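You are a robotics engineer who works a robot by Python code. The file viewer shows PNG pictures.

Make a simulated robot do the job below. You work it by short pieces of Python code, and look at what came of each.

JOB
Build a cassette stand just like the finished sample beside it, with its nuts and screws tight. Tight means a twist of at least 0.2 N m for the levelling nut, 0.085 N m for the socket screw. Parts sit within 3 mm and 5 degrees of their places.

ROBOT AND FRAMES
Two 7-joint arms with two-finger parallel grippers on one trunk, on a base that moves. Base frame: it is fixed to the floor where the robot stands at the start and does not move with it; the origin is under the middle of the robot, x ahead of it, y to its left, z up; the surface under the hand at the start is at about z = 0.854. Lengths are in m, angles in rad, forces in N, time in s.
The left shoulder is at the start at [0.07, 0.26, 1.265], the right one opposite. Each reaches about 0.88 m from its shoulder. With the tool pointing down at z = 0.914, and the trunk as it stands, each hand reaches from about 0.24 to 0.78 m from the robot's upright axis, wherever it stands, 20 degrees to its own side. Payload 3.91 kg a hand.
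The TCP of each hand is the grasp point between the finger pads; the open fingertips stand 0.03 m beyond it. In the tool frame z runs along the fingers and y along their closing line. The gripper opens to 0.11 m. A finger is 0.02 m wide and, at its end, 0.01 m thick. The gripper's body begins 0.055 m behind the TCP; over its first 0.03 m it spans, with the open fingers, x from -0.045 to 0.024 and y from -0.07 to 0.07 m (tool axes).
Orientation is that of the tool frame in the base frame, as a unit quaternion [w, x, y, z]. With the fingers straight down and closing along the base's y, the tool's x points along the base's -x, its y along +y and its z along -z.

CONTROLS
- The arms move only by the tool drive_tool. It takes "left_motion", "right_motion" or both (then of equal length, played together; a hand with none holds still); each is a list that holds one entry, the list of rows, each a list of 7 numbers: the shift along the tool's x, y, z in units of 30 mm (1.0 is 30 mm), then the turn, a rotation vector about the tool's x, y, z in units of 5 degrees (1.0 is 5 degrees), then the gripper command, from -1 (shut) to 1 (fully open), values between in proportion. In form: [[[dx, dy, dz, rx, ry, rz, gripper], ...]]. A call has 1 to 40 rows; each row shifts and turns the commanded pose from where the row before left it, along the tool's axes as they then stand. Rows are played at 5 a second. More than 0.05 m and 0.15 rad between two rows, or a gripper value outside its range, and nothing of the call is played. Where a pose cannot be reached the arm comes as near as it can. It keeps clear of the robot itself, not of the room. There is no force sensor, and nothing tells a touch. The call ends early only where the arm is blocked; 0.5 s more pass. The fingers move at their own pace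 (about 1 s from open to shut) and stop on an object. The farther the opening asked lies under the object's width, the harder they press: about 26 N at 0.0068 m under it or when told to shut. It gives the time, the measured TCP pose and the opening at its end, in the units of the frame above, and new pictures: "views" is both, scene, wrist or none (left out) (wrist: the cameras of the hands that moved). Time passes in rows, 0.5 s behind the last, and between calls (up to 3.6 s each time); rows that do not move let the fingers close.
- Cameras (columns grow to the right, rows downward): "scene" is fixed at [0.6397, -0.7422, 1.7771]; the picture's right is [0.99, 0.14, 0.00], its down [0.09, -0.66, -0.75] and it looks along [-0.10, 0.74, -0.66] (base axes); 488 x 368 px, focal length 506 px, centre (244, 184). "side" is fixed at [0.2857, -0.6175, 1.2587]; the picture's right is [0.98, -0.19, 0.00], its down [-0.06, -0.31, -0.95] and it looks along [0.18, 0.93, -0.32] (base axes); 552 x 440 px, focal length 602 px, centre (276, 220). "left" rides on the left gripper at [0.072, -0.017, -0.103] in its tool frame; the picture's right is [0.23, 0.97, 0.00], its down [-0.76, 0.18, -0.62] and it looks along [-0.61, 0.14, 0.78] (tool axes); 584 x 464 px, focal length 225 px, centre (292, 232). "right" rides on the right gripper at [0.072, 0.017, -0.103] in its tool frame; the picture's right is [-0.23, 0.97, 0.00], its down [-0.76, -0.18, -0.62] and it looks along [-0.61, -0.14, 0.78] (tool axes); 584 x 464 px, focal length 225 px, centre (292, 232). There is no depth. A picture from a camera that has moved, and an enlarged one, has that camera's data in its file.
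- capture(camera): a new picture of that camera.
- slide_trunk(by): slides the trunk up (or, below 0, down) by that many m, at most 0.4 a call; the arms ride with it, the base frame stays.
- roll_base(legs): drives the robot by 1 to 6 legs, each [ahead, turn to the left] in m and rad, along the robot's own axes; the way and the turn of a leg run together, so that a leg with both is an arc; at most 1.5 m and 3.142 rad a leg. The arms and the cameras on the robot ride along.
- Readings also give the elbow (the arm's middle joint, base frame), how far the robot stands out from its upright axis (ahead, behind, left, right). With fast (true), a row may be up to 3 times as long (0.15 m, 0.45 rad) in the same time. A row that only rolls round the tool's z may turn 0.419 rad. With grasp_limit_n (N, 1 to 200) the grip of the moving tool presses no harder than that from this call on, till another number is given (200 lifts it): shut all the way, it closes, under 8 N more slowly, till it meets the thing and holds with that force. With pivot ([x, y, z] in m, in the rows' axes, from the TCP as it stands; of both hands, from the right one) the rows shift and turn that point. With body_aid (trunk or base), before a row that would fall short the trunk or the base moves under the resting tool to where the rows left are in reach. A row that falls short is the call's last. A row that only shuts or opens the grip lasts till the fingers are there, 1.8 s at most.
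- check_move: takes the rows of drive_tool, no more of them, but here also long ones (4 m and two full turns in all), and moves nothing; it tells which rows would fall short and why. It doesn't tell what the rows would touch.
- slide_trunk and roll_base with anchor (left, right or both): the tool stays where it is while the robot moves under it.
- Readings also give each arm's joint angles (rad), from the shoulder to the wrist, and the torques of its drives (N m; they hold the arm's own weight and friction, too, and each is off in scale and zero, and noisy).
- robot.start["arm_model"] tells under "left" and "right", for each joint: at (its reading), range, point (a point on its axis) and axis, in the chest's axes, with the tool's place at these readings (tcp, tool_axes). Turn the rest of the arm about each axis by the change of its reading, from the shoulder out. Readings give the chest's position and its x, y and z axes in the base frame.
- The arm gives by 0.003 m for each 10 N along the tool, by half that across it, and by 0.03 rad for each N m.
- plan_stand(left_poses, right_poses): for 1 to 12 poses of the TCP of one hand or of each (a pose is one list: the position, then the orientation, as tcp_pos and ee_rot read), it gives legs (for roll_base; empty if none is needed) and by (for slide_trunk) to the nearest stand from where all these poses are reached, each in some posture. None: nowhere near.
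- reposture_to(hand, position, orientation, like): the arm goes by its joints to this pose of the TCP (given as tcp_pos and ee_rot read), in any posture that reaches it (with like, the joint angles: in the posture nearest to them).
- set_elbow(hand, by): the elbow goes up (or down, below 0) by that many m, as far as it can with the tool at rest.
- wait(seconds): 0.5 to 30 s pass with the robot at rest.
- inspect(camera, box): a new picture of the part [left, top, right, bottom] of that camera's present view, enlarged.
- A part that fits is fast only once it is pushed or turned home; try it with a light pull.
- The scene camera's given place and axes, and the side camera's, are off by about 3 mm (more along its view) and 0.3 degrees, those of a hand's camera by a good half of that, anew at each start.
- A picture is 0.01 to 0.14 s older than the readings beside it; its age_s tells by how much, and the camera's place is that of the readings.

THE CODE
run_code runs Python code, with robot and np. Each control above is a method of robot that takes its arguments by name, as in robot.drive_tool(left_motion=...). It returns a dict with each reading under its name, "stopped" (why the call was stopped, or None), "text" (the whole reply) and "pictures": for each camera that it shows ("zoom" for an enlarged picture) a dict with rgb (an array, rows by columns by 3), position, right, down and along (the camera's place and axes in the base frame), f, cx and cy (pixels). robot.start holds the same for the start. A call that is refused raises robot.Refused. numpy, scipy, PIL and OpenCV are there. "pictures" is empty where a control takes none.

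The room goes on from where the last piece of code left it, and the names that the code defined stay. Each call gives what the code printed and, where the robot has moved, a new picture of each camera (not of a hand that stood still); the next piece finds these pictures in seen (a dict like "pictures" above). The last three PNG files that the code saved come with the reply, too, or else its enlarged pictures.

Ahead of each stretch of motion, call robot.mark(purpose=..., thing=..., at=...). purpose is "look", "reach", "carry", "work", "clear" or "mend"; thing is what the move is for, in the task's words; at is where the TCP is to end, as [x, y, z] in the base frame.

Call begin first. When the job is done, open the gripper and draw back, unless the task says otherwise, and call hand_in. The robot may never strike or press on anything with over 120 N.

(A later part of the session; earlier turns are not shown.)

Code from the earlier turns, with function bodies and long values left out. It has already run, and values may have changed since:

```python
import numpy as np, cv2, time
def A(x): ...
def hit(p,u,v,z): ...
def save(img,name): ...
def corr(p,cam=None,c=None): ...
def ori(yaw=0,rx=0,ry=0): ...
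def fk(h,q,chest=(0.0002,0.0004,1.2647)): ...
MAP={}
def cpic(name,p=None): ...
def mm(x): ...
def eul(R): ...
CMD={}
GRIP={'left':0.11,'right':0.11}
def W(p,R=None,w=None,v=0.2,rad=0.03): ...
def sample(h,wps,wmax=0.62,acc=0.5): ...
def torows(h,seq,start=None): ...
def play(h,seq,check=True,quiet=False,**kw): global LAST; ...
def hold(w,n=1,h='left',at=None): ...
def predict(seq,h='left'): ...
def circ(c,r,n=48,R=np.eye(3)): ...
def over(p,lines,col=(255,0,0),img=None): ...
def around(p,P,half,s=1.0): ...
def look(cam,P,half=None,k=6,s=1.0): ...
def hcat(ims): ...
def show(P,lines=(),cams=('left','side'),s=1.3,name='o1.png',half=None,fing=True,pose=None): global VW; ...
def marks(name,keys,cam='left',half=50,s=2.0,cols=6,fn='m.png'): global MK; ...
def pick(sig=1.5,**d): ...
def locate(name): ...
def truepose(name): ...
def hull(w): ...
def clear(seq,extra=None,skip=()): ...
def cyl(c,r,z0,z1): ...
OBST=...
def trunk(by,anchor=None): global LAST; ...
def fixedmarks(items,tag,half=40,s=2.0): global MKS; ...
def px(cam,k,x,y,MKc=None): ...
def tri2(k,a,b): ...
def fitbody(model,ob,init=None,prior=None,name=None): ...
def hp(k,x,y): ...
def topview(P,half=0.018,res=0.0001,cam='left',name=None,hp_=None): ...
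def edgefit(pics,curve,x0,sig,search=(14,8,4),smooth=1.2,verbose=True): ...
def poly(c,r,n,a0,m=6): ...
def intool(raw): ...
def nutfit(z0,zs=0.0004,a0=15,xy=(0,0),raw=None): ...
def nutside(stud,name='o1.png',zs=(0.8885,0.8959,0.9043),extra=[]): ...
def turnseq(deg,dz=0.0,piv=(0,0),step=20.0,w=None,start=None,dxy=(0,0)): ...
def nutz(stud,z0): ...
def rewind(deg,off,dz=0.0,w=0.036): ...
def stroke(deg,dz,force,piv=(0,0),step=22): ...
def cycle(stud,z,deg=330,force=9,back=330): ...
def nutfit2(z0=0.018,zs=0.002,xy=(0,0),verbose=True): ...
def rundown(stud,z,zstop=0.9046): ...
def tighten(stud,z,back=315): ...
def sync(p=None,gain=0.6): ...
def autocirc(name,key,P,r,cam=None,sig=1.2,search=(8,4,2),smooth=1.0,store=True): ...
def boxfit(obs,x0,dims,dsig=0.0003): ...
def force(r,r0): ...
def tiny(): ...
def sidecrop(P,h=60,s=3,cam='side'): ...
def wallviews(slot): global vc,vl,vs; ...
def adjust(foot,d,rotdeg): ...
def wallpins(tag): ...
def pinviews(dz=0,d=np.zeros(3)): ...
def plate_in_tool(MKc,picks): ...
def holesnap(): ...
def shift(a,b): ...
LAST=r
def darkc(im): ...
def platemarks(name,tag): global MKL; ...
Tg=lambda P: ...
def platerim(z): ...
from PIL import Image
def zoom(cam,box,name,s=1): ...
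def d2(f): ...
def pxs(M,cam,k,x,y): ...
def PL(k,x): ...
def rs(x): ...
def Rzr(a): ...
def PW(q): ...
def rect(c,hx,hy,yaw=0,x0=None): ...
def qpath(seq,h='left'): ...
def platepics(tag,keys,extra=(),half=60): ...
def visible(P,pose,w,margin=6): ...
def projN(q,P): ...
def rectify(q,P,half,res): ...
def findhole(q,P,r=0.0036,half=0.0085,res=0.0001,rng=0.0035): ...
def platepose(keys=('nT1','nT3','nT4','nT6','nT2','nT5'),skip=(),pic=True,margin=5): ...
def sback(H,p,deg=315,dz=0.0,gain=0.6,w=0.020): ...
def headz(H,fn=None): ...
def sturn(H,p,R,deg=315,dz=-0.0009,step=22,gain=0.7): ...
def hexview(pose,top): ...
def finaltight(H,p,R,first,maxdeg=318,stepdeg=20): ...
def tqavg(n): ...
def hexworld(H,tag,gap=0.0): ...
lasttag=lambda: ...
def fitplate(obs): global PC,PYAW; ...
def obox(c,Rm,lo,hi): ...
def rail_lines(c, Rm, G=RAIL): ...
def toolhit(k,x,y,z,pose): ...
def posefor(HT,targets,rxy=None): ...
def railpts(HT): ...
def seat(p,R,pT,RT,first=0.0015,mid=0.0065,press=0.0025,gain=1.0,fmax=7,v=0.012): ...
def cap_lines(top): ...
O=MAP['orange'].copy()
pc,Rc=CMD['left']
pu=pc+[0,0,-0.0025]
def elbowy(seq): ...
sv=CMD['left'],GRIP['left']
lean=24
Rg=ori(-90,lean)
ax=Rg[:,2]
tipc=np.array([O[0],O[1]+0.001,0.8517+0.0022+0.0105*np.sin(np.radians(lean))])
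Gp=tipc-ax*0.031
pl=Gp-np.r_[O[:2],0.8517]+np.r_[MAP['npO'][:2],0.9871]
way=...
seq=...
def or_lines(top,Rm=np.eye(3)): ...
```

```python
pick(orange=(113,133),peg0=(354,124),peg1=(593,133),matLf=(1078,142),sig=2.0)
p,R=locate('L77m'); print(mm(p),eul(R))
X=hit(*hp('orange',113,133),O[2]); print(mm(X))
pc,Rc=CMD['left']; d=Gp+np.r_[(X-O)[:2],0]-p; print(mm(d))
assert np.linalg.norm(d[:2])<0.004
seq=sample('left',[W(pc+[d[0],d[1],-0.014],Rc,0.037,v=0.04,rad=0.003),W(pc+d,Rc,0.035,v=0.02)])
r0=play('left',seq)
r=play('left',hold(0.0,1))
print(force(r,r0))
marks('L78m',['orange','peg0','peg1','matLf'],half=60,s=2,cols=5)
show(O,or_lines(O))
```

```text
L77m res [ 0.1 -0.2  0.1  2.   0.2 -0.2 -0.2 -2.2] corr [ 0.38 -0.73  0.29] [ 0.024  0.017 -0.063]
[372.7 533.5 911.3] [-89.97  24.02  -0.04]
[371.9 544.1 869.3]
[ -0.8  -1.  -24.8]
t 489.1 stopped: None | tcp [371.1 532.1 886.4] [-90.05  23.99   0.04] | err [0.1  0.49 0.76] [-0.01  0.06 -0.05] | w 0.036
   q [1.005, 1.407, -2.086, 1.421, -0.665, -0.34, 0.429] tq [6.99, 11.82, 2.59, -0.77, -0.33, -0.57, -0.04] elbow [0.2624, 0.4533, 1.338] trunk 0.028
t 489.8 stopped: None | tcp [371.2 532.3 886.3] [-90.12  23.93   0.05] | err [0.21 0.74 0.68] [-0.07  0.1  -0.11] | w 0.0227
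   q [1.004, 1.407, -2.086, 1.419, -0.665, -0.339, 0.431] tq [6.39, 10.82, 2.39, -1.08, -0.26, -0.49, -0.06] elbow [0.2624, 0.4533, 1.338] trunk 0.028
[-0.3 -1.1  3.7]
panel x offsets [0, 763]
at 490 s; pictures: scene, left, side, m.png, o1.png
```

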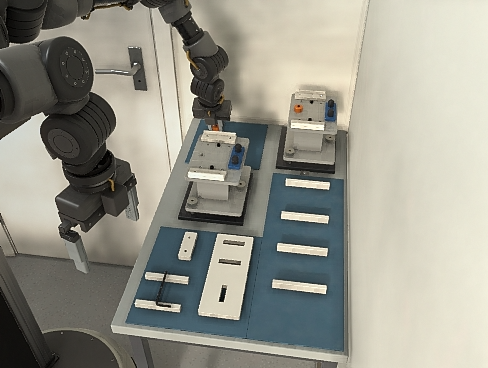

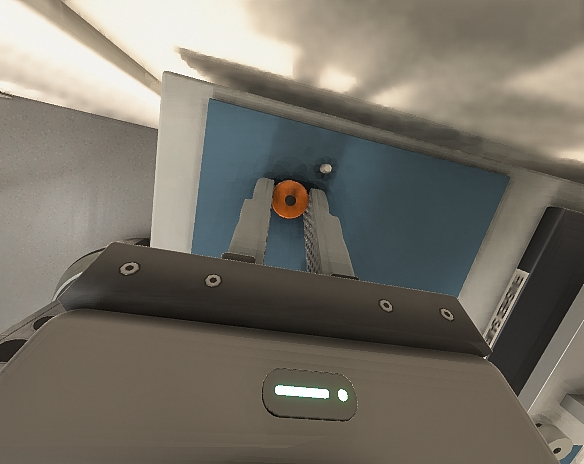

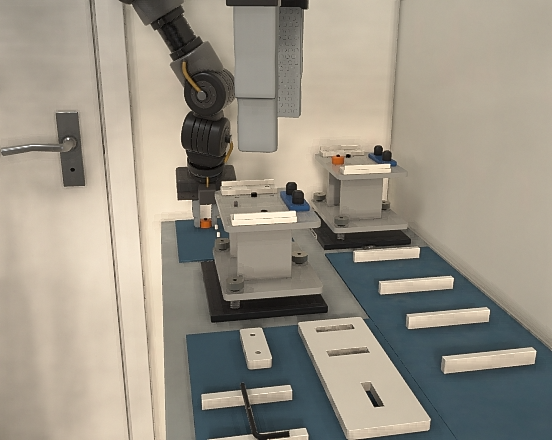

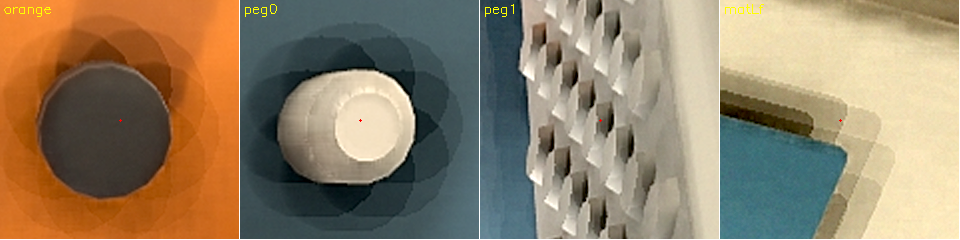

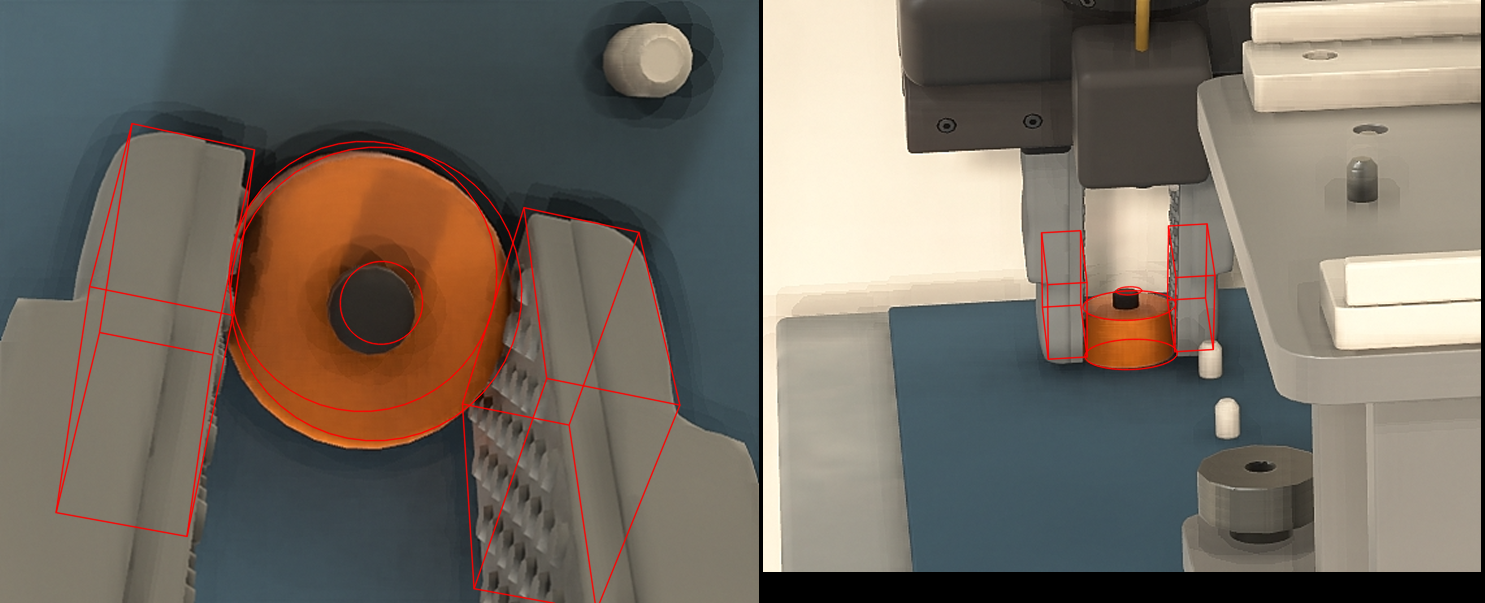

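```python
pick(peg0=(367,127),matLf=(849,149),sig=2.0)
p,R=locate('L78m'); print(mm(p),eul(R))
X=hit(*hp('orange',105,133),O[2]); OT=R.T@(X-p); up=R.T@np.array([0,0,1.]); OB=OT-up*0.0176; print(mm(X),'top in tool',mm(OT),'bottom',mm(OB))
OBST.pop('orange')
RT=R.copy(); RT=ori(-90,lean)
tgt=np.r_[MAP['npO'][:2],0.9871]; pT=tgt-RT@OB; print(mm(pT))
e1=np.cross(up,[0,1,0]); op=np.array([OB+0.012*(np.cos(a)*e1+np.sin(a)*np.array([0,1,0])) for a in np.linspace(0,6.28,12)]+[OB])
pc,Rc=CMD['left']
seq=sample('left',[W(pc+[0,0,0.028],Rc,0.0,v=0.09,rad=0.008),W([0.376,0.475,0.99],Rc,0.0,v=0.2,rad=0.03),W([0.386,0.375,1.056],RT,0.0,v=0.2,rad=0.03),W(pT+[0,0.04,0.033],RT,0.0,v=0.2,rad=0.015),W(pT+[0,0,0.022],RT,0.0,v=0.1,rad=0.006),W(pT+[0,0,0.017],RT,0.0,v=0.04,rad=0.002),W(pT+[0,0,0.0115],RT,0.0,v=0.013)])
predict(seq); clear([(a,b,0.023) for a,b,w in seq[1:]],extra=op)
Q=qpath(seq); print(min(q[4] for q,e in Q)); assert max(e for q,e in Q)<1e-4 and max(elbowy(seq))<0.5
print(robot.check_move(left_motion=[torows('left',seq)])['text'])
```

```text
L78m res [-0.   2.1 -0.2 -2.9] corr [-0.3  -0.79  0.24] [ 0.028  0.012 -0.096]
[370.8 533.  885.9] [-90.01  23.94   0.11]
[370.8 544.1 869.3] top in tool [ 3.4 -0.  19.7] bottom [-3.7 -0.  35.8]
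[ 394.8  228.2 1021.3]
rows 16 max elbow y 0.475 max ik err 0.0000 end q [ 1.72  0.89 -2.37  2.18 -1.37 -0.29  1.62] end elbow [0.412 0.307 1.415]
clearance mm: {'npO': (np.float64(3.8), 14), 'top': (np.float64(11.4), 14), 'railL': (np.float64(16.4), 8), 'peg1': (np.float64(20.1), 0), 'peg0': (np.float64(23.9), 0), 'table': (np.float64(26.3), 0), 'wallL': (np.float64(26.7), 0)}
-1.463796957593888
every row is in reach
at 490 s; pictures: scene, side
```

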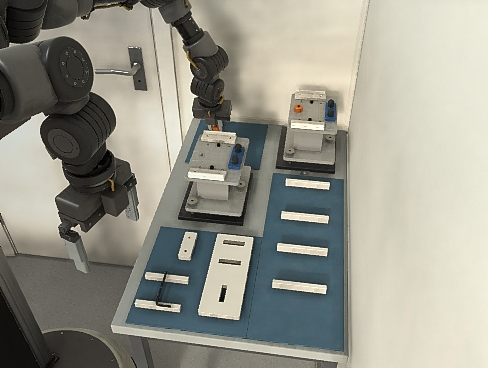

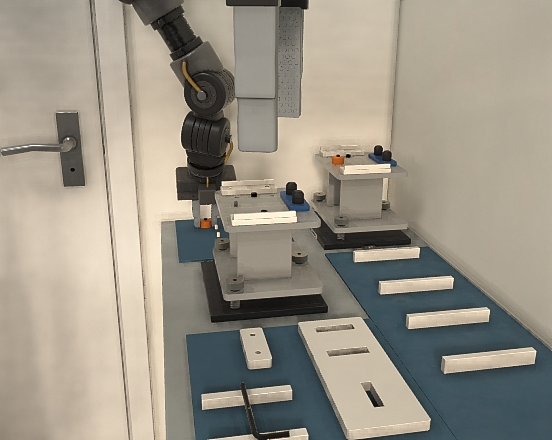

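```python
robot.mark(purpose='carry',thing='orange sensor',at=[float(x) for x in pT])
r=play('left',seq)
p,R=platepose(keys=('nT1','nT3','nT4','nT6'),margin=3); print(mm(p),eul(R))
print('off',mm(MAP['npO']-(p+R@OB)))
qh=cpic(lasttag(),look('left',p+R@OT,half=(34,28),s=2))
save(hcat([over(qh,or_lines(p+R@OT)+[circ(MAP['npO'],0.002)]),over(corr(look('side',MAP['npO']+[0,0,0.008],half=(30,24),s=2.2)),or_lines(p+R@OT)+[circ(MAP['npO'],0.002)])]),'a.png')
```

```text
t 494.1 stopped: None | tcp [ 393.8  228.  1034.2] [-90.05  23.97  -0.01] | err [-1.06 -0.14  1.38] [-0.03  0.01 -0.04] | w 0.0227
   q [1.702, 0.888, -2.367, 2.176, -1.37, -0.305, 1.625] tq [16.88, -1.02, 4.1, 1.67, -0.77, -0.12, -0.08] elbow [0.4165, 0.3048, 1.4154] trunk 0.028
L65a res [ 0.4  0.2 -0.5  0.3  0.3 -0.7] corr [ 0.72 -0.59  1.02] [0.009 0.008 0.007]
[ 394.5  228.5 1033.1] [-90.05  23.98  -0.02]
off [ 0.3 -0.3 -4. ]
at 494 s; pictures: scene, left, side, pp.png, a.png
```

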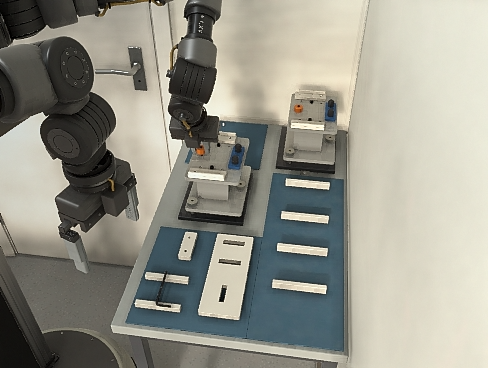

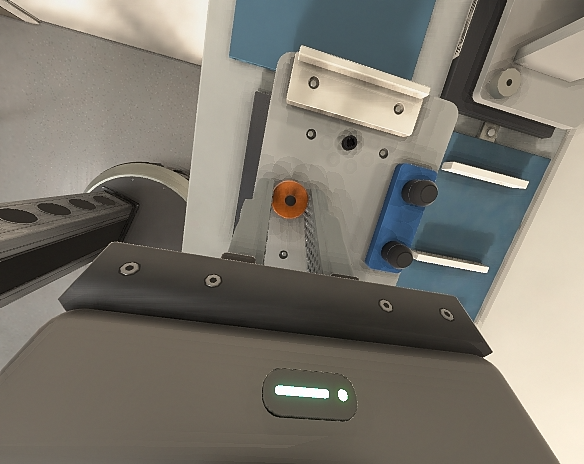

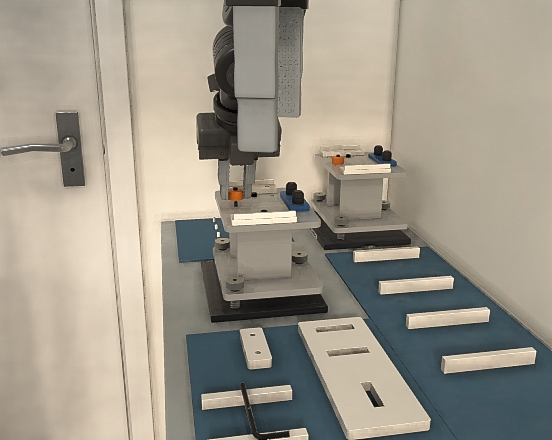

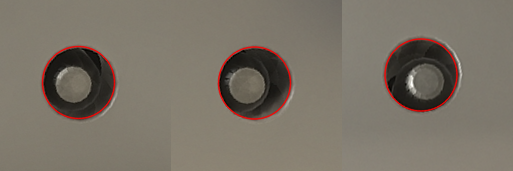

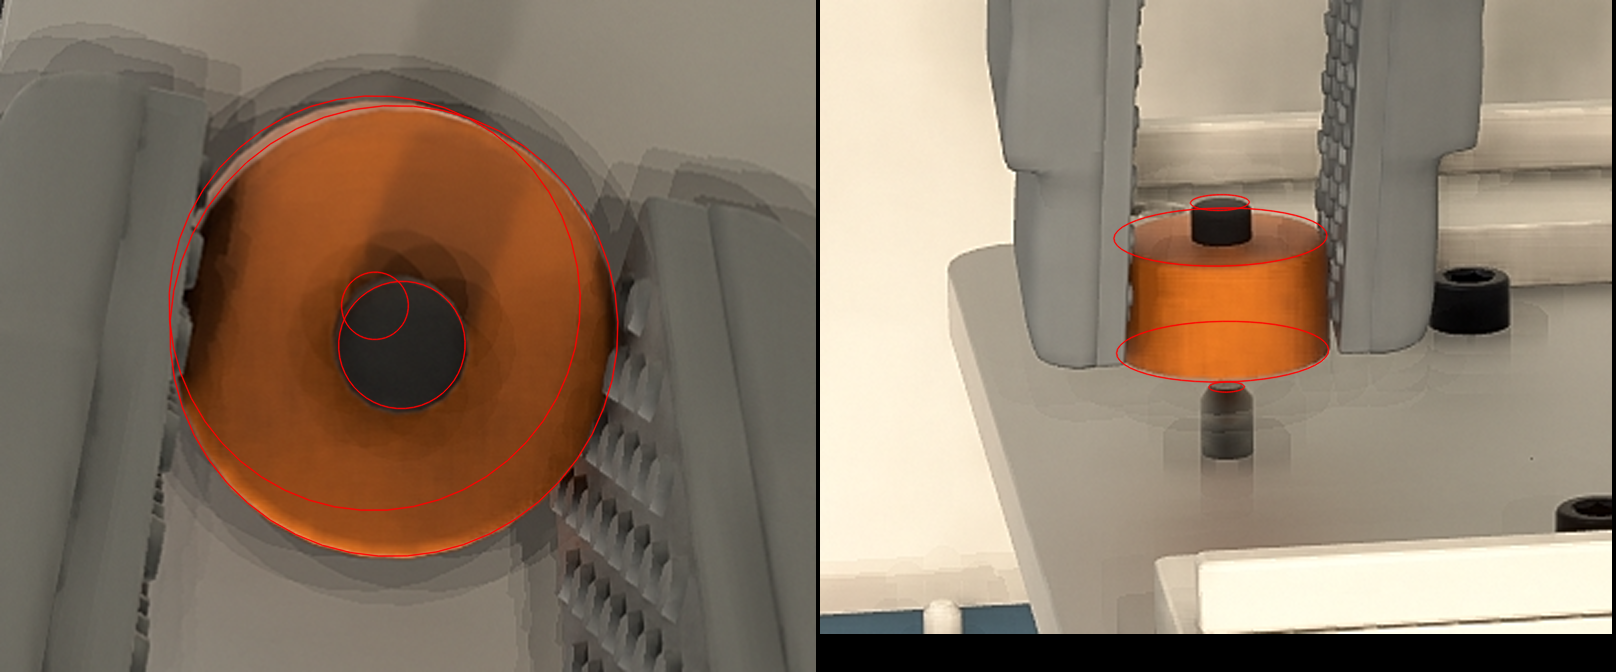

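```python
pT=tgt-R@OB; rfree=LAST; print(mm(pT-p))
ok=seat(p,R,pT,R,first=0.002,mid=0.0072,press=0.0045)
p,R=platepose(keys=('nT1','nT3','nT4','nT6'),margin=3,pic=False); print(mm(p),'off',mm(tgt-(p+R@OB)))
qh=cpic(lasttag(),look('left',p+R@OT,half=(34,28),s=1.6))
save(hcat([over(qh,or_lines(tgt+[0,0,0.0176])),over(corr(look('side',MAP['npO'],half=(24,18),s=2.5)),or_lines(tgt+[0,0,0.0176]))]),'a.png')
```

```text
[  0.3  -0.3 -11.8]
t 495.1 stopped: None | tcp [ 395.1  228.9 1026.3] [-90.24  23.97   0.04] | err [-0.01  1.06  0.74] [-0.03  0.14 -0.22] | w 0.0227
   q [1.681, 0.881, -2.365, 2.157, -1.36, -0.316, 1.616] tq [17.41, -0.3, 4.15, 1.41, -0.67, -0.23, -0.09] elbow [0.4138, 0.3001, 1.4091] trunk 0.028
F [-0.7  0.   0.6]
t 496.2 stopped: None | tcp [ 396.1  228.5 1019.7] [-90.07  24.32  -0.1 ] | err [1.   0.65 3.27] [ 0.32 -0.07 -0.06] | w 0.0227
   q [1.662, 0.876, -2.363, 2.14, -1.353, -0.325, 1.611] tq [13.47, -1.1, 3.42, 1.26, 0.7, -0.09, -0.02] elbow [0.419, 0.3017, 1.4082] trunk 0.028
F [ 0.3  0.7 12.4]
L66a res [-0.2 -0.2 -0.  -0.2 -0.3  0.5] corr [-1.24  0.11 -0.65] [-0.002 -0.021 -0.008]
[ 394.8  228.2 1020.3] off [-0.  -0.3  0.9]
at 496 s; pictures: scene, left, side, t.png, a.png
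```

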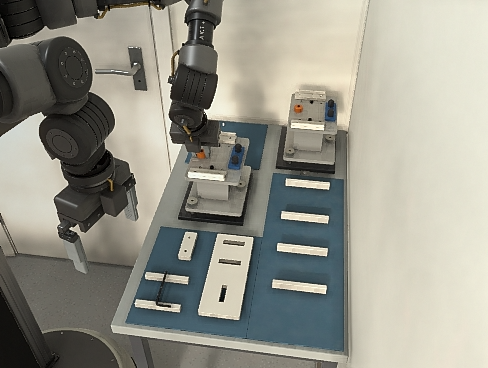

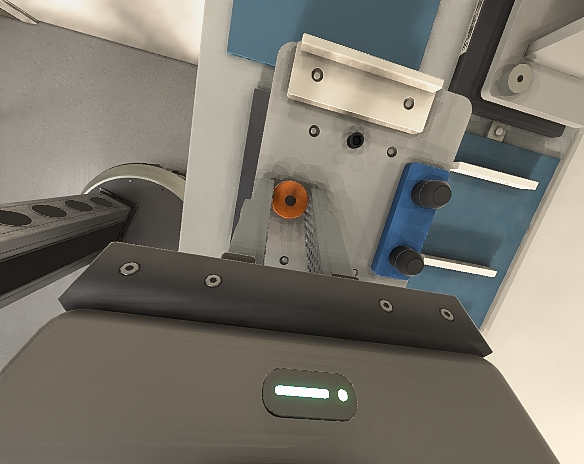

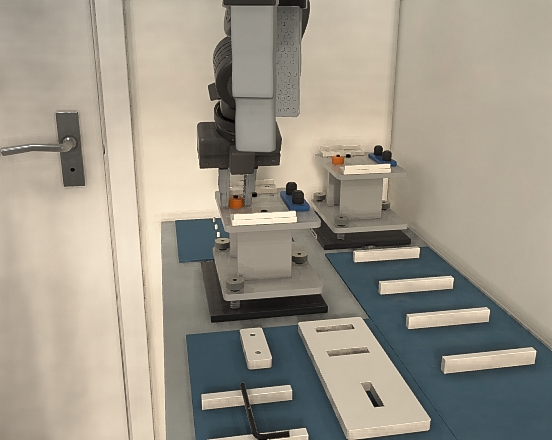

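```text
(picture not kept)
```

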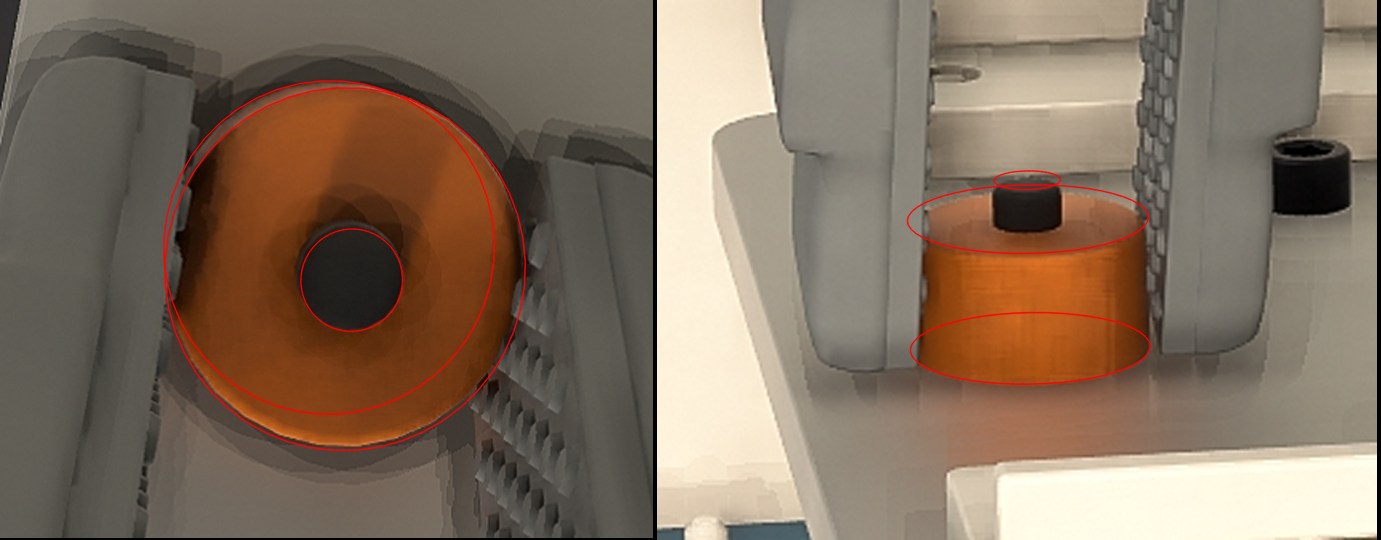

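```python
robot.mark(purpose='work',thing='orange sensor',at=[float(x) for x in pT])
pc,Rc=CMD['left']; print(mm(pc))
r=play('left',sample('left',[W(pc+[0,0,0.0062],Rc,0.0,v=0.016)])); print('F',force(r,rfree))
p,R=platepose(keys=('nT1','nT3','nT4','nT6'),margin=3,pic=False); print(mm(p),'off',mm(tgt-(p+R@OB)))
save(over(corr(look('side',MAP['npO'],half=(24,18),s=2.5)),or_lines(tgt+[0,0,0.0176])),'a.png')
```

```text
[ 395.1  227.8 1016.5]
t 497.1 stopped: None | tcp [ 395.5  229.2 1022.4] [-90.07  23.85   0.27] | err [ 0.41  1.33 -0.24] [-0.15  0.3  -0.06] | w 0.0227
   q [1.669, 0.885, -2.361, 2.149, -1.353, -0.321, 1.607] tq [19.21, -0.09, 4.12, 1.07, -1.77, -0.16, -0.03] elbow [0.4142, 0.3051, 1.4081] trunk 0.028
F [-0.8 -1.7 -6.2]
L67a res [-0.3  0.8  0.  -0.1  0.  -0.8] corr [-0.78  0.13  1.31] [-0.004 -0.014 -0.003]
[ 394.9  228.5 1021.1] off [ 0.1 -0.3  0.2]
at 497 s; pictures: scene, side, t.png, a.png
```

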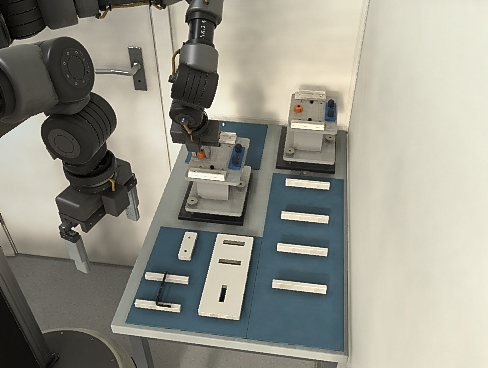

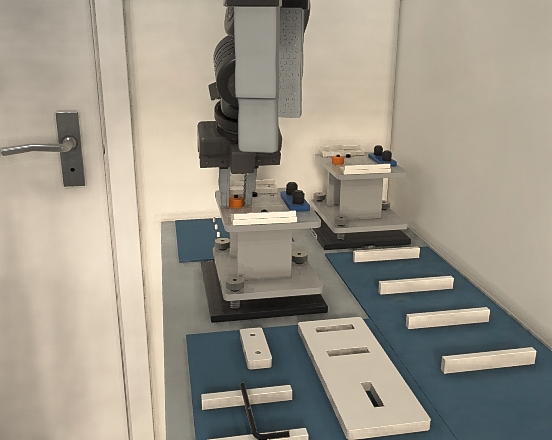

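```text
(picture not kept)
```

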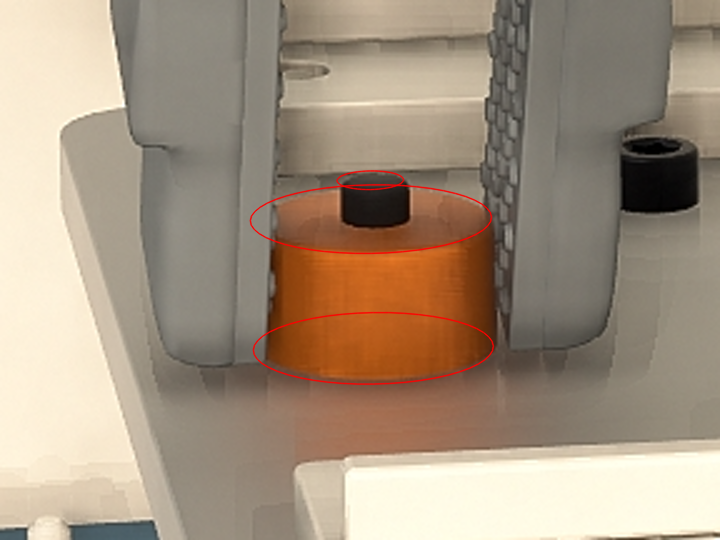

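```python
OBST['sensor']=((MAP['npO']-[.012,.012,.008]).tolist(),(MAP['npO']+[.012,.012,.010]).tolist()); OBST.pop('npO')
pc,Rc=CMD['left']; pu=pc+[0,0,-0.003]
sv=CMD['left'],GRIP['left']; CMD['left']=(pu,Rc); GRIP['left']=0.036
for end,Re in (([0.29,0.24,1.09],ori(-90,0)),([0.29,0.24,1.10],ori(-90,0,-12)),([0.29,0.24,1.10],ori(-90,0,12)),([0.30,0.26,1.11],ori(-90,-8,0))):
    seq=sample('left',[W(pu+[0,-0.004,0.03],ori(-90,21),0.04,v=0.1,rad=0.012),W(end,Re,0.11,v=0.18)])
    Q=qpath(seq); print(end,Re[:,2].round(2),round(max(e for q,e in Q),4),round(min(q[4] for q,e in Q),2),Q[-1][0].round(2),max(elbowy(seq))); clear(seq[1:])
CMD['left'],GRIP['left']=sv
```

```text
[0.29, 0.24, 1.09] [ 0.  0. -1.] 0.0225 -1.37 [ 2.2   1.5  -2.57  2.51 -1.31 -0.27  1.3 ] 0.465
clearance mm: {'sensor': (np.float64(10.5), 0), 'top': (np.float64(25.5), 0)}
[0.29, 0.24, 1.1] [ 0.21  0.   -0.98] 0.1245 -1.37 [-0.67  2.27 -0.5   2.51 -0.1  -0.66  0.94] 0.472
clearance mm: {'sensor': (np.float64(11.2), 0), 'top': (np.float64(26.5), 0)}
[0.29, 0.24, 1.1] [-0.21  0.   -0.98] 0.0 -1.41 [ 2.03  1.45 -2.29  2.49 -1.41  0.02  1.35] 0.456
clearance mm: {'sensor': (np.float64(11.2), 0), 'top': (np.float64(26.5), 0)}
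[0.3, 0.26, 1.11] [ 0.   -0.14 -0.99] 0.0 -1.43 [ 1.4   1.73 -1.58  2.51 -1.32 -0.07  1.1 ] 0.494
clearance mm: {'sensor': (np.float64(12.9), 0), 'top': (np.float64(29.0), 0)}
at 497 s; pictures: none, as the robot has not moved
```

```python
sv=CMD['left'],GRIP['left']; CMD['left']=(pu,Rc); GRIP['left']=0.036
for end,Re in (([0.33,0.25,1.11],ori(-90,0,0)),([0.33,0.24,1.11],ori(-90,0,8)),([0.35,0.24,1.12],ori(-90,0,0)),([0.35,0.24,1.12],ori(-90,0,6)),([0.36,0.23,1.13],ori(-90,-3,0))):
    seq=sample('left',[W(pu+[0,-0.004,0.03],ori(-90,21),0.04,v=0.1,rad=0.012),W(end,Re,0.11,v=0.18)])
    Q=qpath(seq); print(end,Re[:,2].round(2),round(max(e for q,e in Q),4),round(min(q[4] for q,e in Q),2),Q[-1][0].round(2),max(elbowy(seq))); clear(seq[1:])
CMD['left'],GRIP['left']=sv
```

```text
[0.33, 0.25, 1.11] [ 0.  0. -1.] 0.0 -1.45 [ 2.1   1.52 -2.26  2.5  -1.45 -0.12  1.3 ] 0.467
clearance mm: {'sensor': (np.float64(13.0), 0), 'top': (np.float64(28.9), 0)}
[0.33, 0.24, 1.11] [-0.14  0.   -0.99] 0.0 -1.41 [ 2.06  1.42 -2.27  2.41 -1.41  0.02  1.29] 0.451
clearance mm: {'sensor': (np.float64(13.5), 0), 'top': (np.float64(29.5), 0)}
[0.35, 0.24, 1.12] [ 0.  0. -1.] 0.0 -1.43 [ 2.11  1.45 -2.25  2.45 -1.43 -0.07  1.31] 0.456
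clearance mm: {'sensor': (np.float64(13.0), 0), 'top': (np.float64(28.6), 0)}
[0.35, 0.24, 1.12] [-0.1   0.   -0.99] 0.0 -1.43 [ 2.09  1.41 -2.26  2.38 -1.43  0.03  1.27] 0.449
clearance mm: {'sensor': (np.float64(13.4), 0), 'top': (np.float64(29.0), 0)}
[0.36, 0.23, 1.13] [ 0.   -0.05 -1.  ] 0.0 -1.41 [ 2.13  1.46 -2.22  2.43 -1.41 -0.02  1.29] 0.457
clearance mm: {'sensor': (np.float64(10.7), 0), 'top': (np.float64(25.1), 0)}
at 497 s; pictures: none, as the robot has not moved
```

```python
end=np.array([0.335,0.24,1.12]); Re=ori(-90,0,8)
robot.mark(purpose='clear',thing='finished cassette stand',at=[float(x) for x in end])
play('left',[(pu,Rc,0.036)]*2,quiet=True)
seq=sample('left',[W(pu+[0,-0.004,0.03],ori(-90,21),0.04,v=0.1,rad=0.012),W(end,Re,0.11,v=0.18)])
r=play('left',seq)
cs=np.array([0.43,0.239,0.94]); ss=np.array([0.661,0.477,0.94])
save(hcat([look('side',cs,half=(66,70),s=1.0)['rgb'],look('side',ss,half=(56,56),s=1.25)['rgb']]),'a.png')
save(hcat([look('scene',cs,half=(46,54),s=1.4)['rgb'],look('scene',ss,half=(40,47),s=1.6)['rgb']]),'b.png')
```

```text
t 499.6 stopped: None | tcp [ 335.3  240.  1120. ] [-90.15  -0.2    7.83] | err [0.25 0.01 0.04] [-0.21 -0.17 -0.12] | w 0.1097
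   q [2.059, 1.429, -2.217, 2.409, -1.45, 0.059, 1.288] tq [8.6, -6.82, 5.23, 0.53, -0.11, 0.03, -0.05] elbow [0.2754, 0.4524, 1.4225] trunk 0.033
at 500 s; pictures: scene, left, side, a.png, b.png
```

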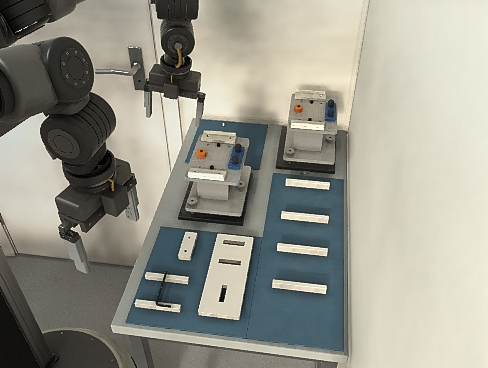

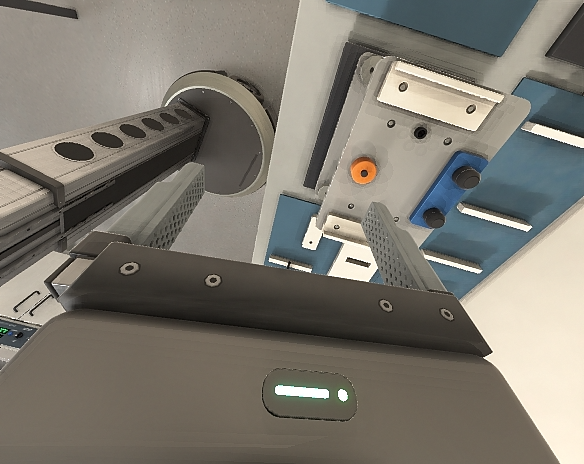

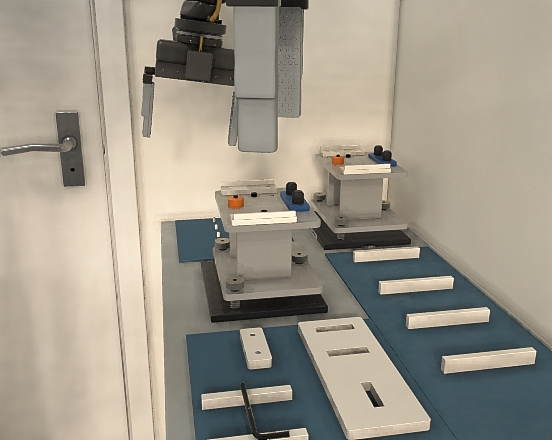

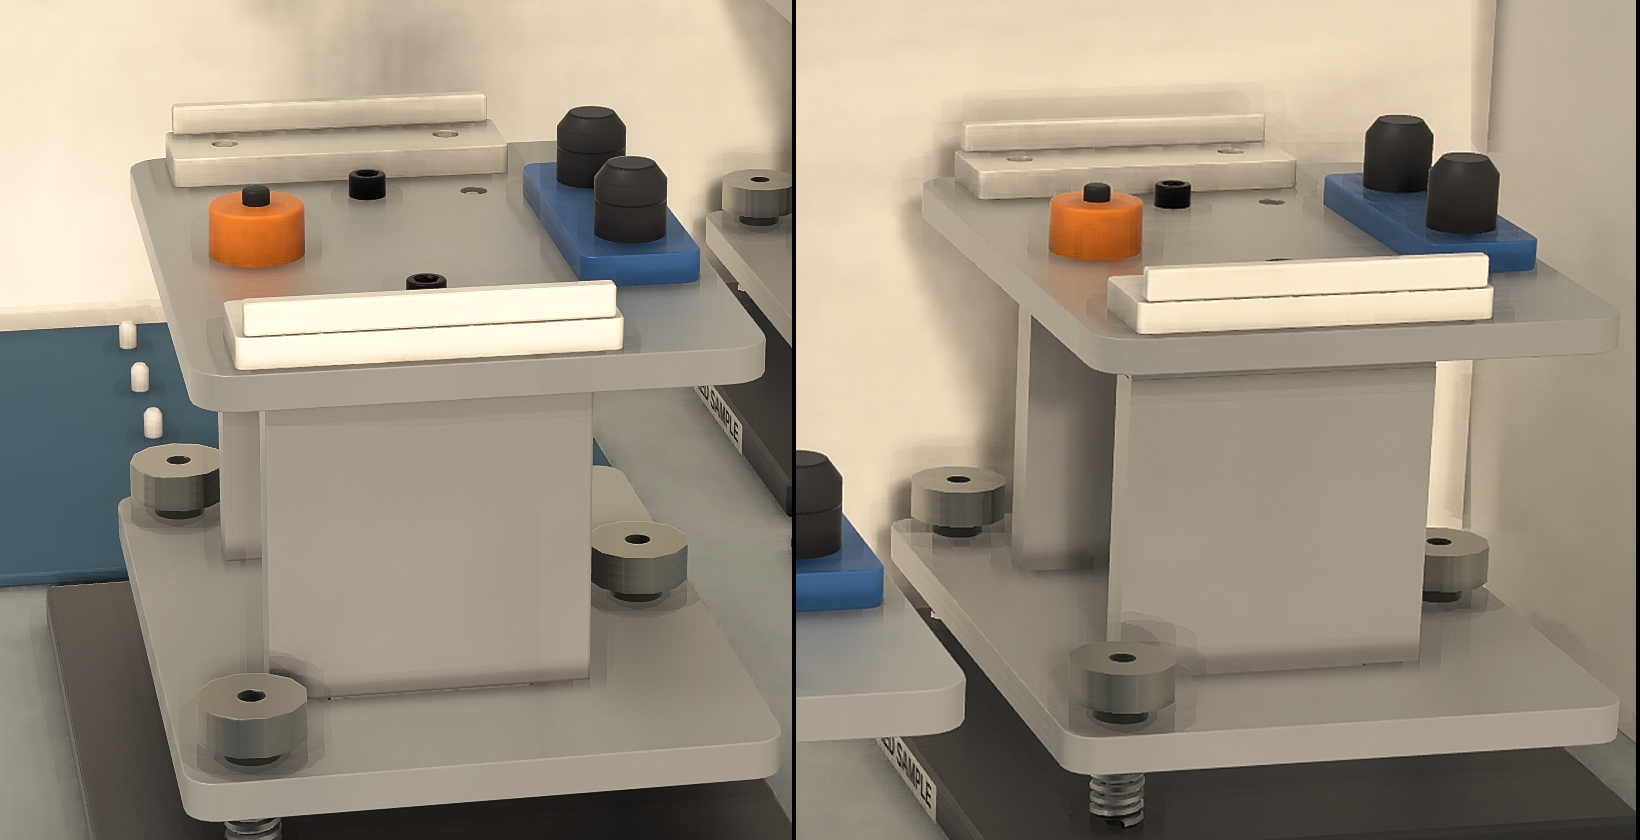

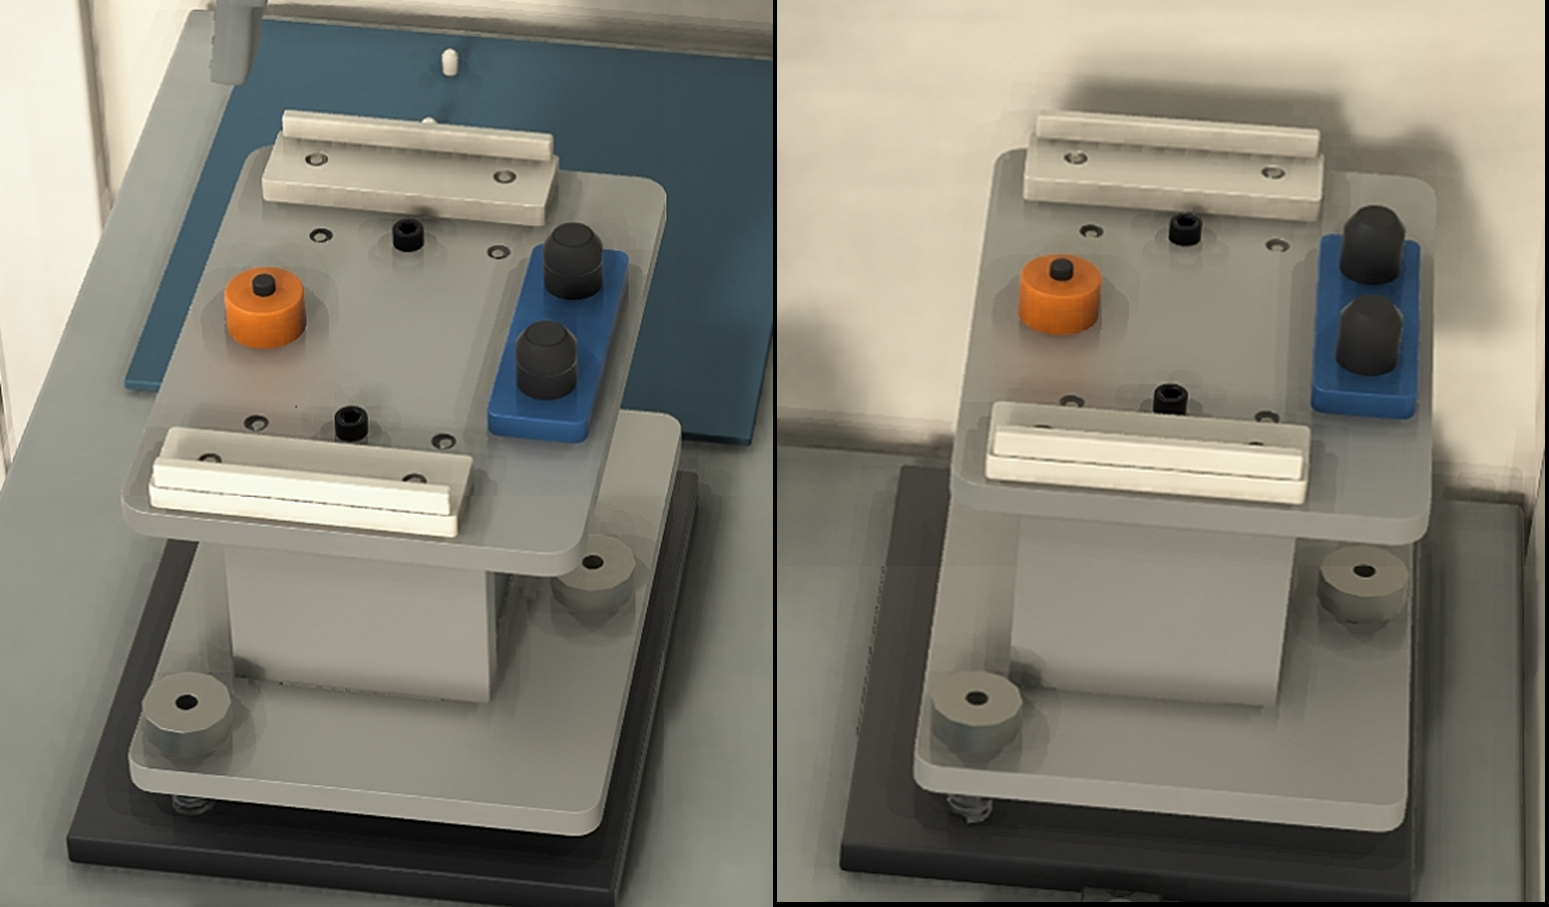

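```python
feat=dict(nutR=MAP['nR'],nutF=MAP['nF'],nutL=MAP['nL'],sens=MAP['npO']+[0,0,0.0095],capA=MAP['npB1']+[0,0,0.0105],capB=MAP['npB2']+[0,0,0.0105],scrL=MAP['nT2']+[0,0,0.006],rl1=MAP['npL1']+[0,0,0.0004],rl2=MAP['npL2']+[0,0,0.0004],T3=MAP['nT3'])
dS=(MAP['sNutR']+MAP['sNutF']+MAP['sNutL'])/3-(MAP['nR']+MAP['nF']+MAP['nL'])/3; print(mm(dS))
fixedmarks([(k,v) for k,v in feat.items()],'F80',half=36,s=2.0); Image.open('f.png').save('a.png'); MKS_a={k:dict(v) for k,v in MKS.items()}
fixedmarks([(k,v+dS) for k,v in feat.items()],'F81',half=36,s=2.0); MKS_b={k:dict(v) for k,v in MKS.items()}
```

```text
[231.1 238.6   0.7]
at 500 s; pictures: a.png, f.png
```

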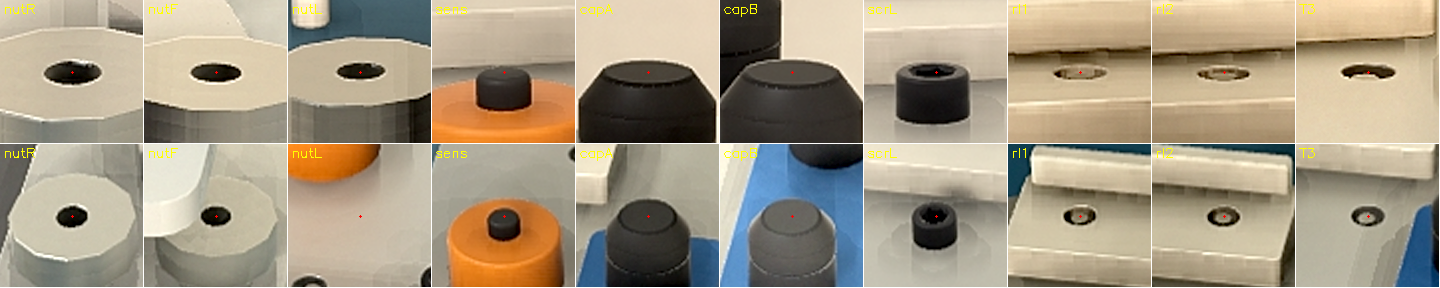

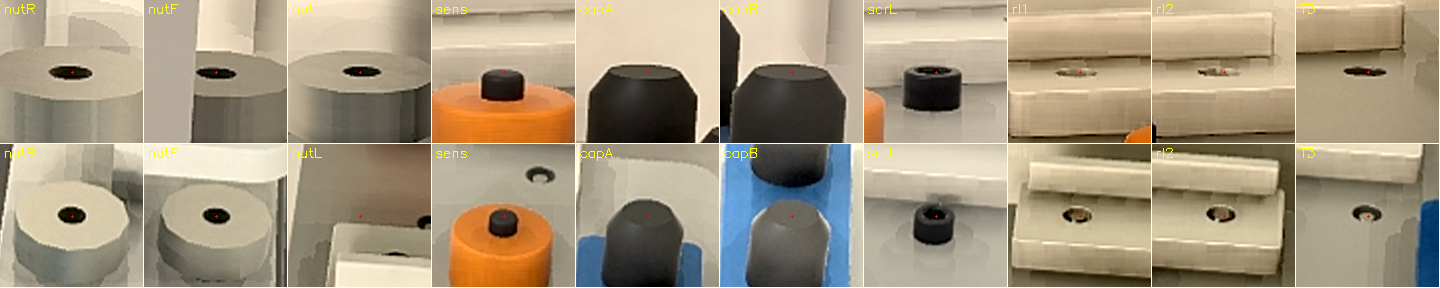

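Request:
hand_in()

```text
Handed in.
```

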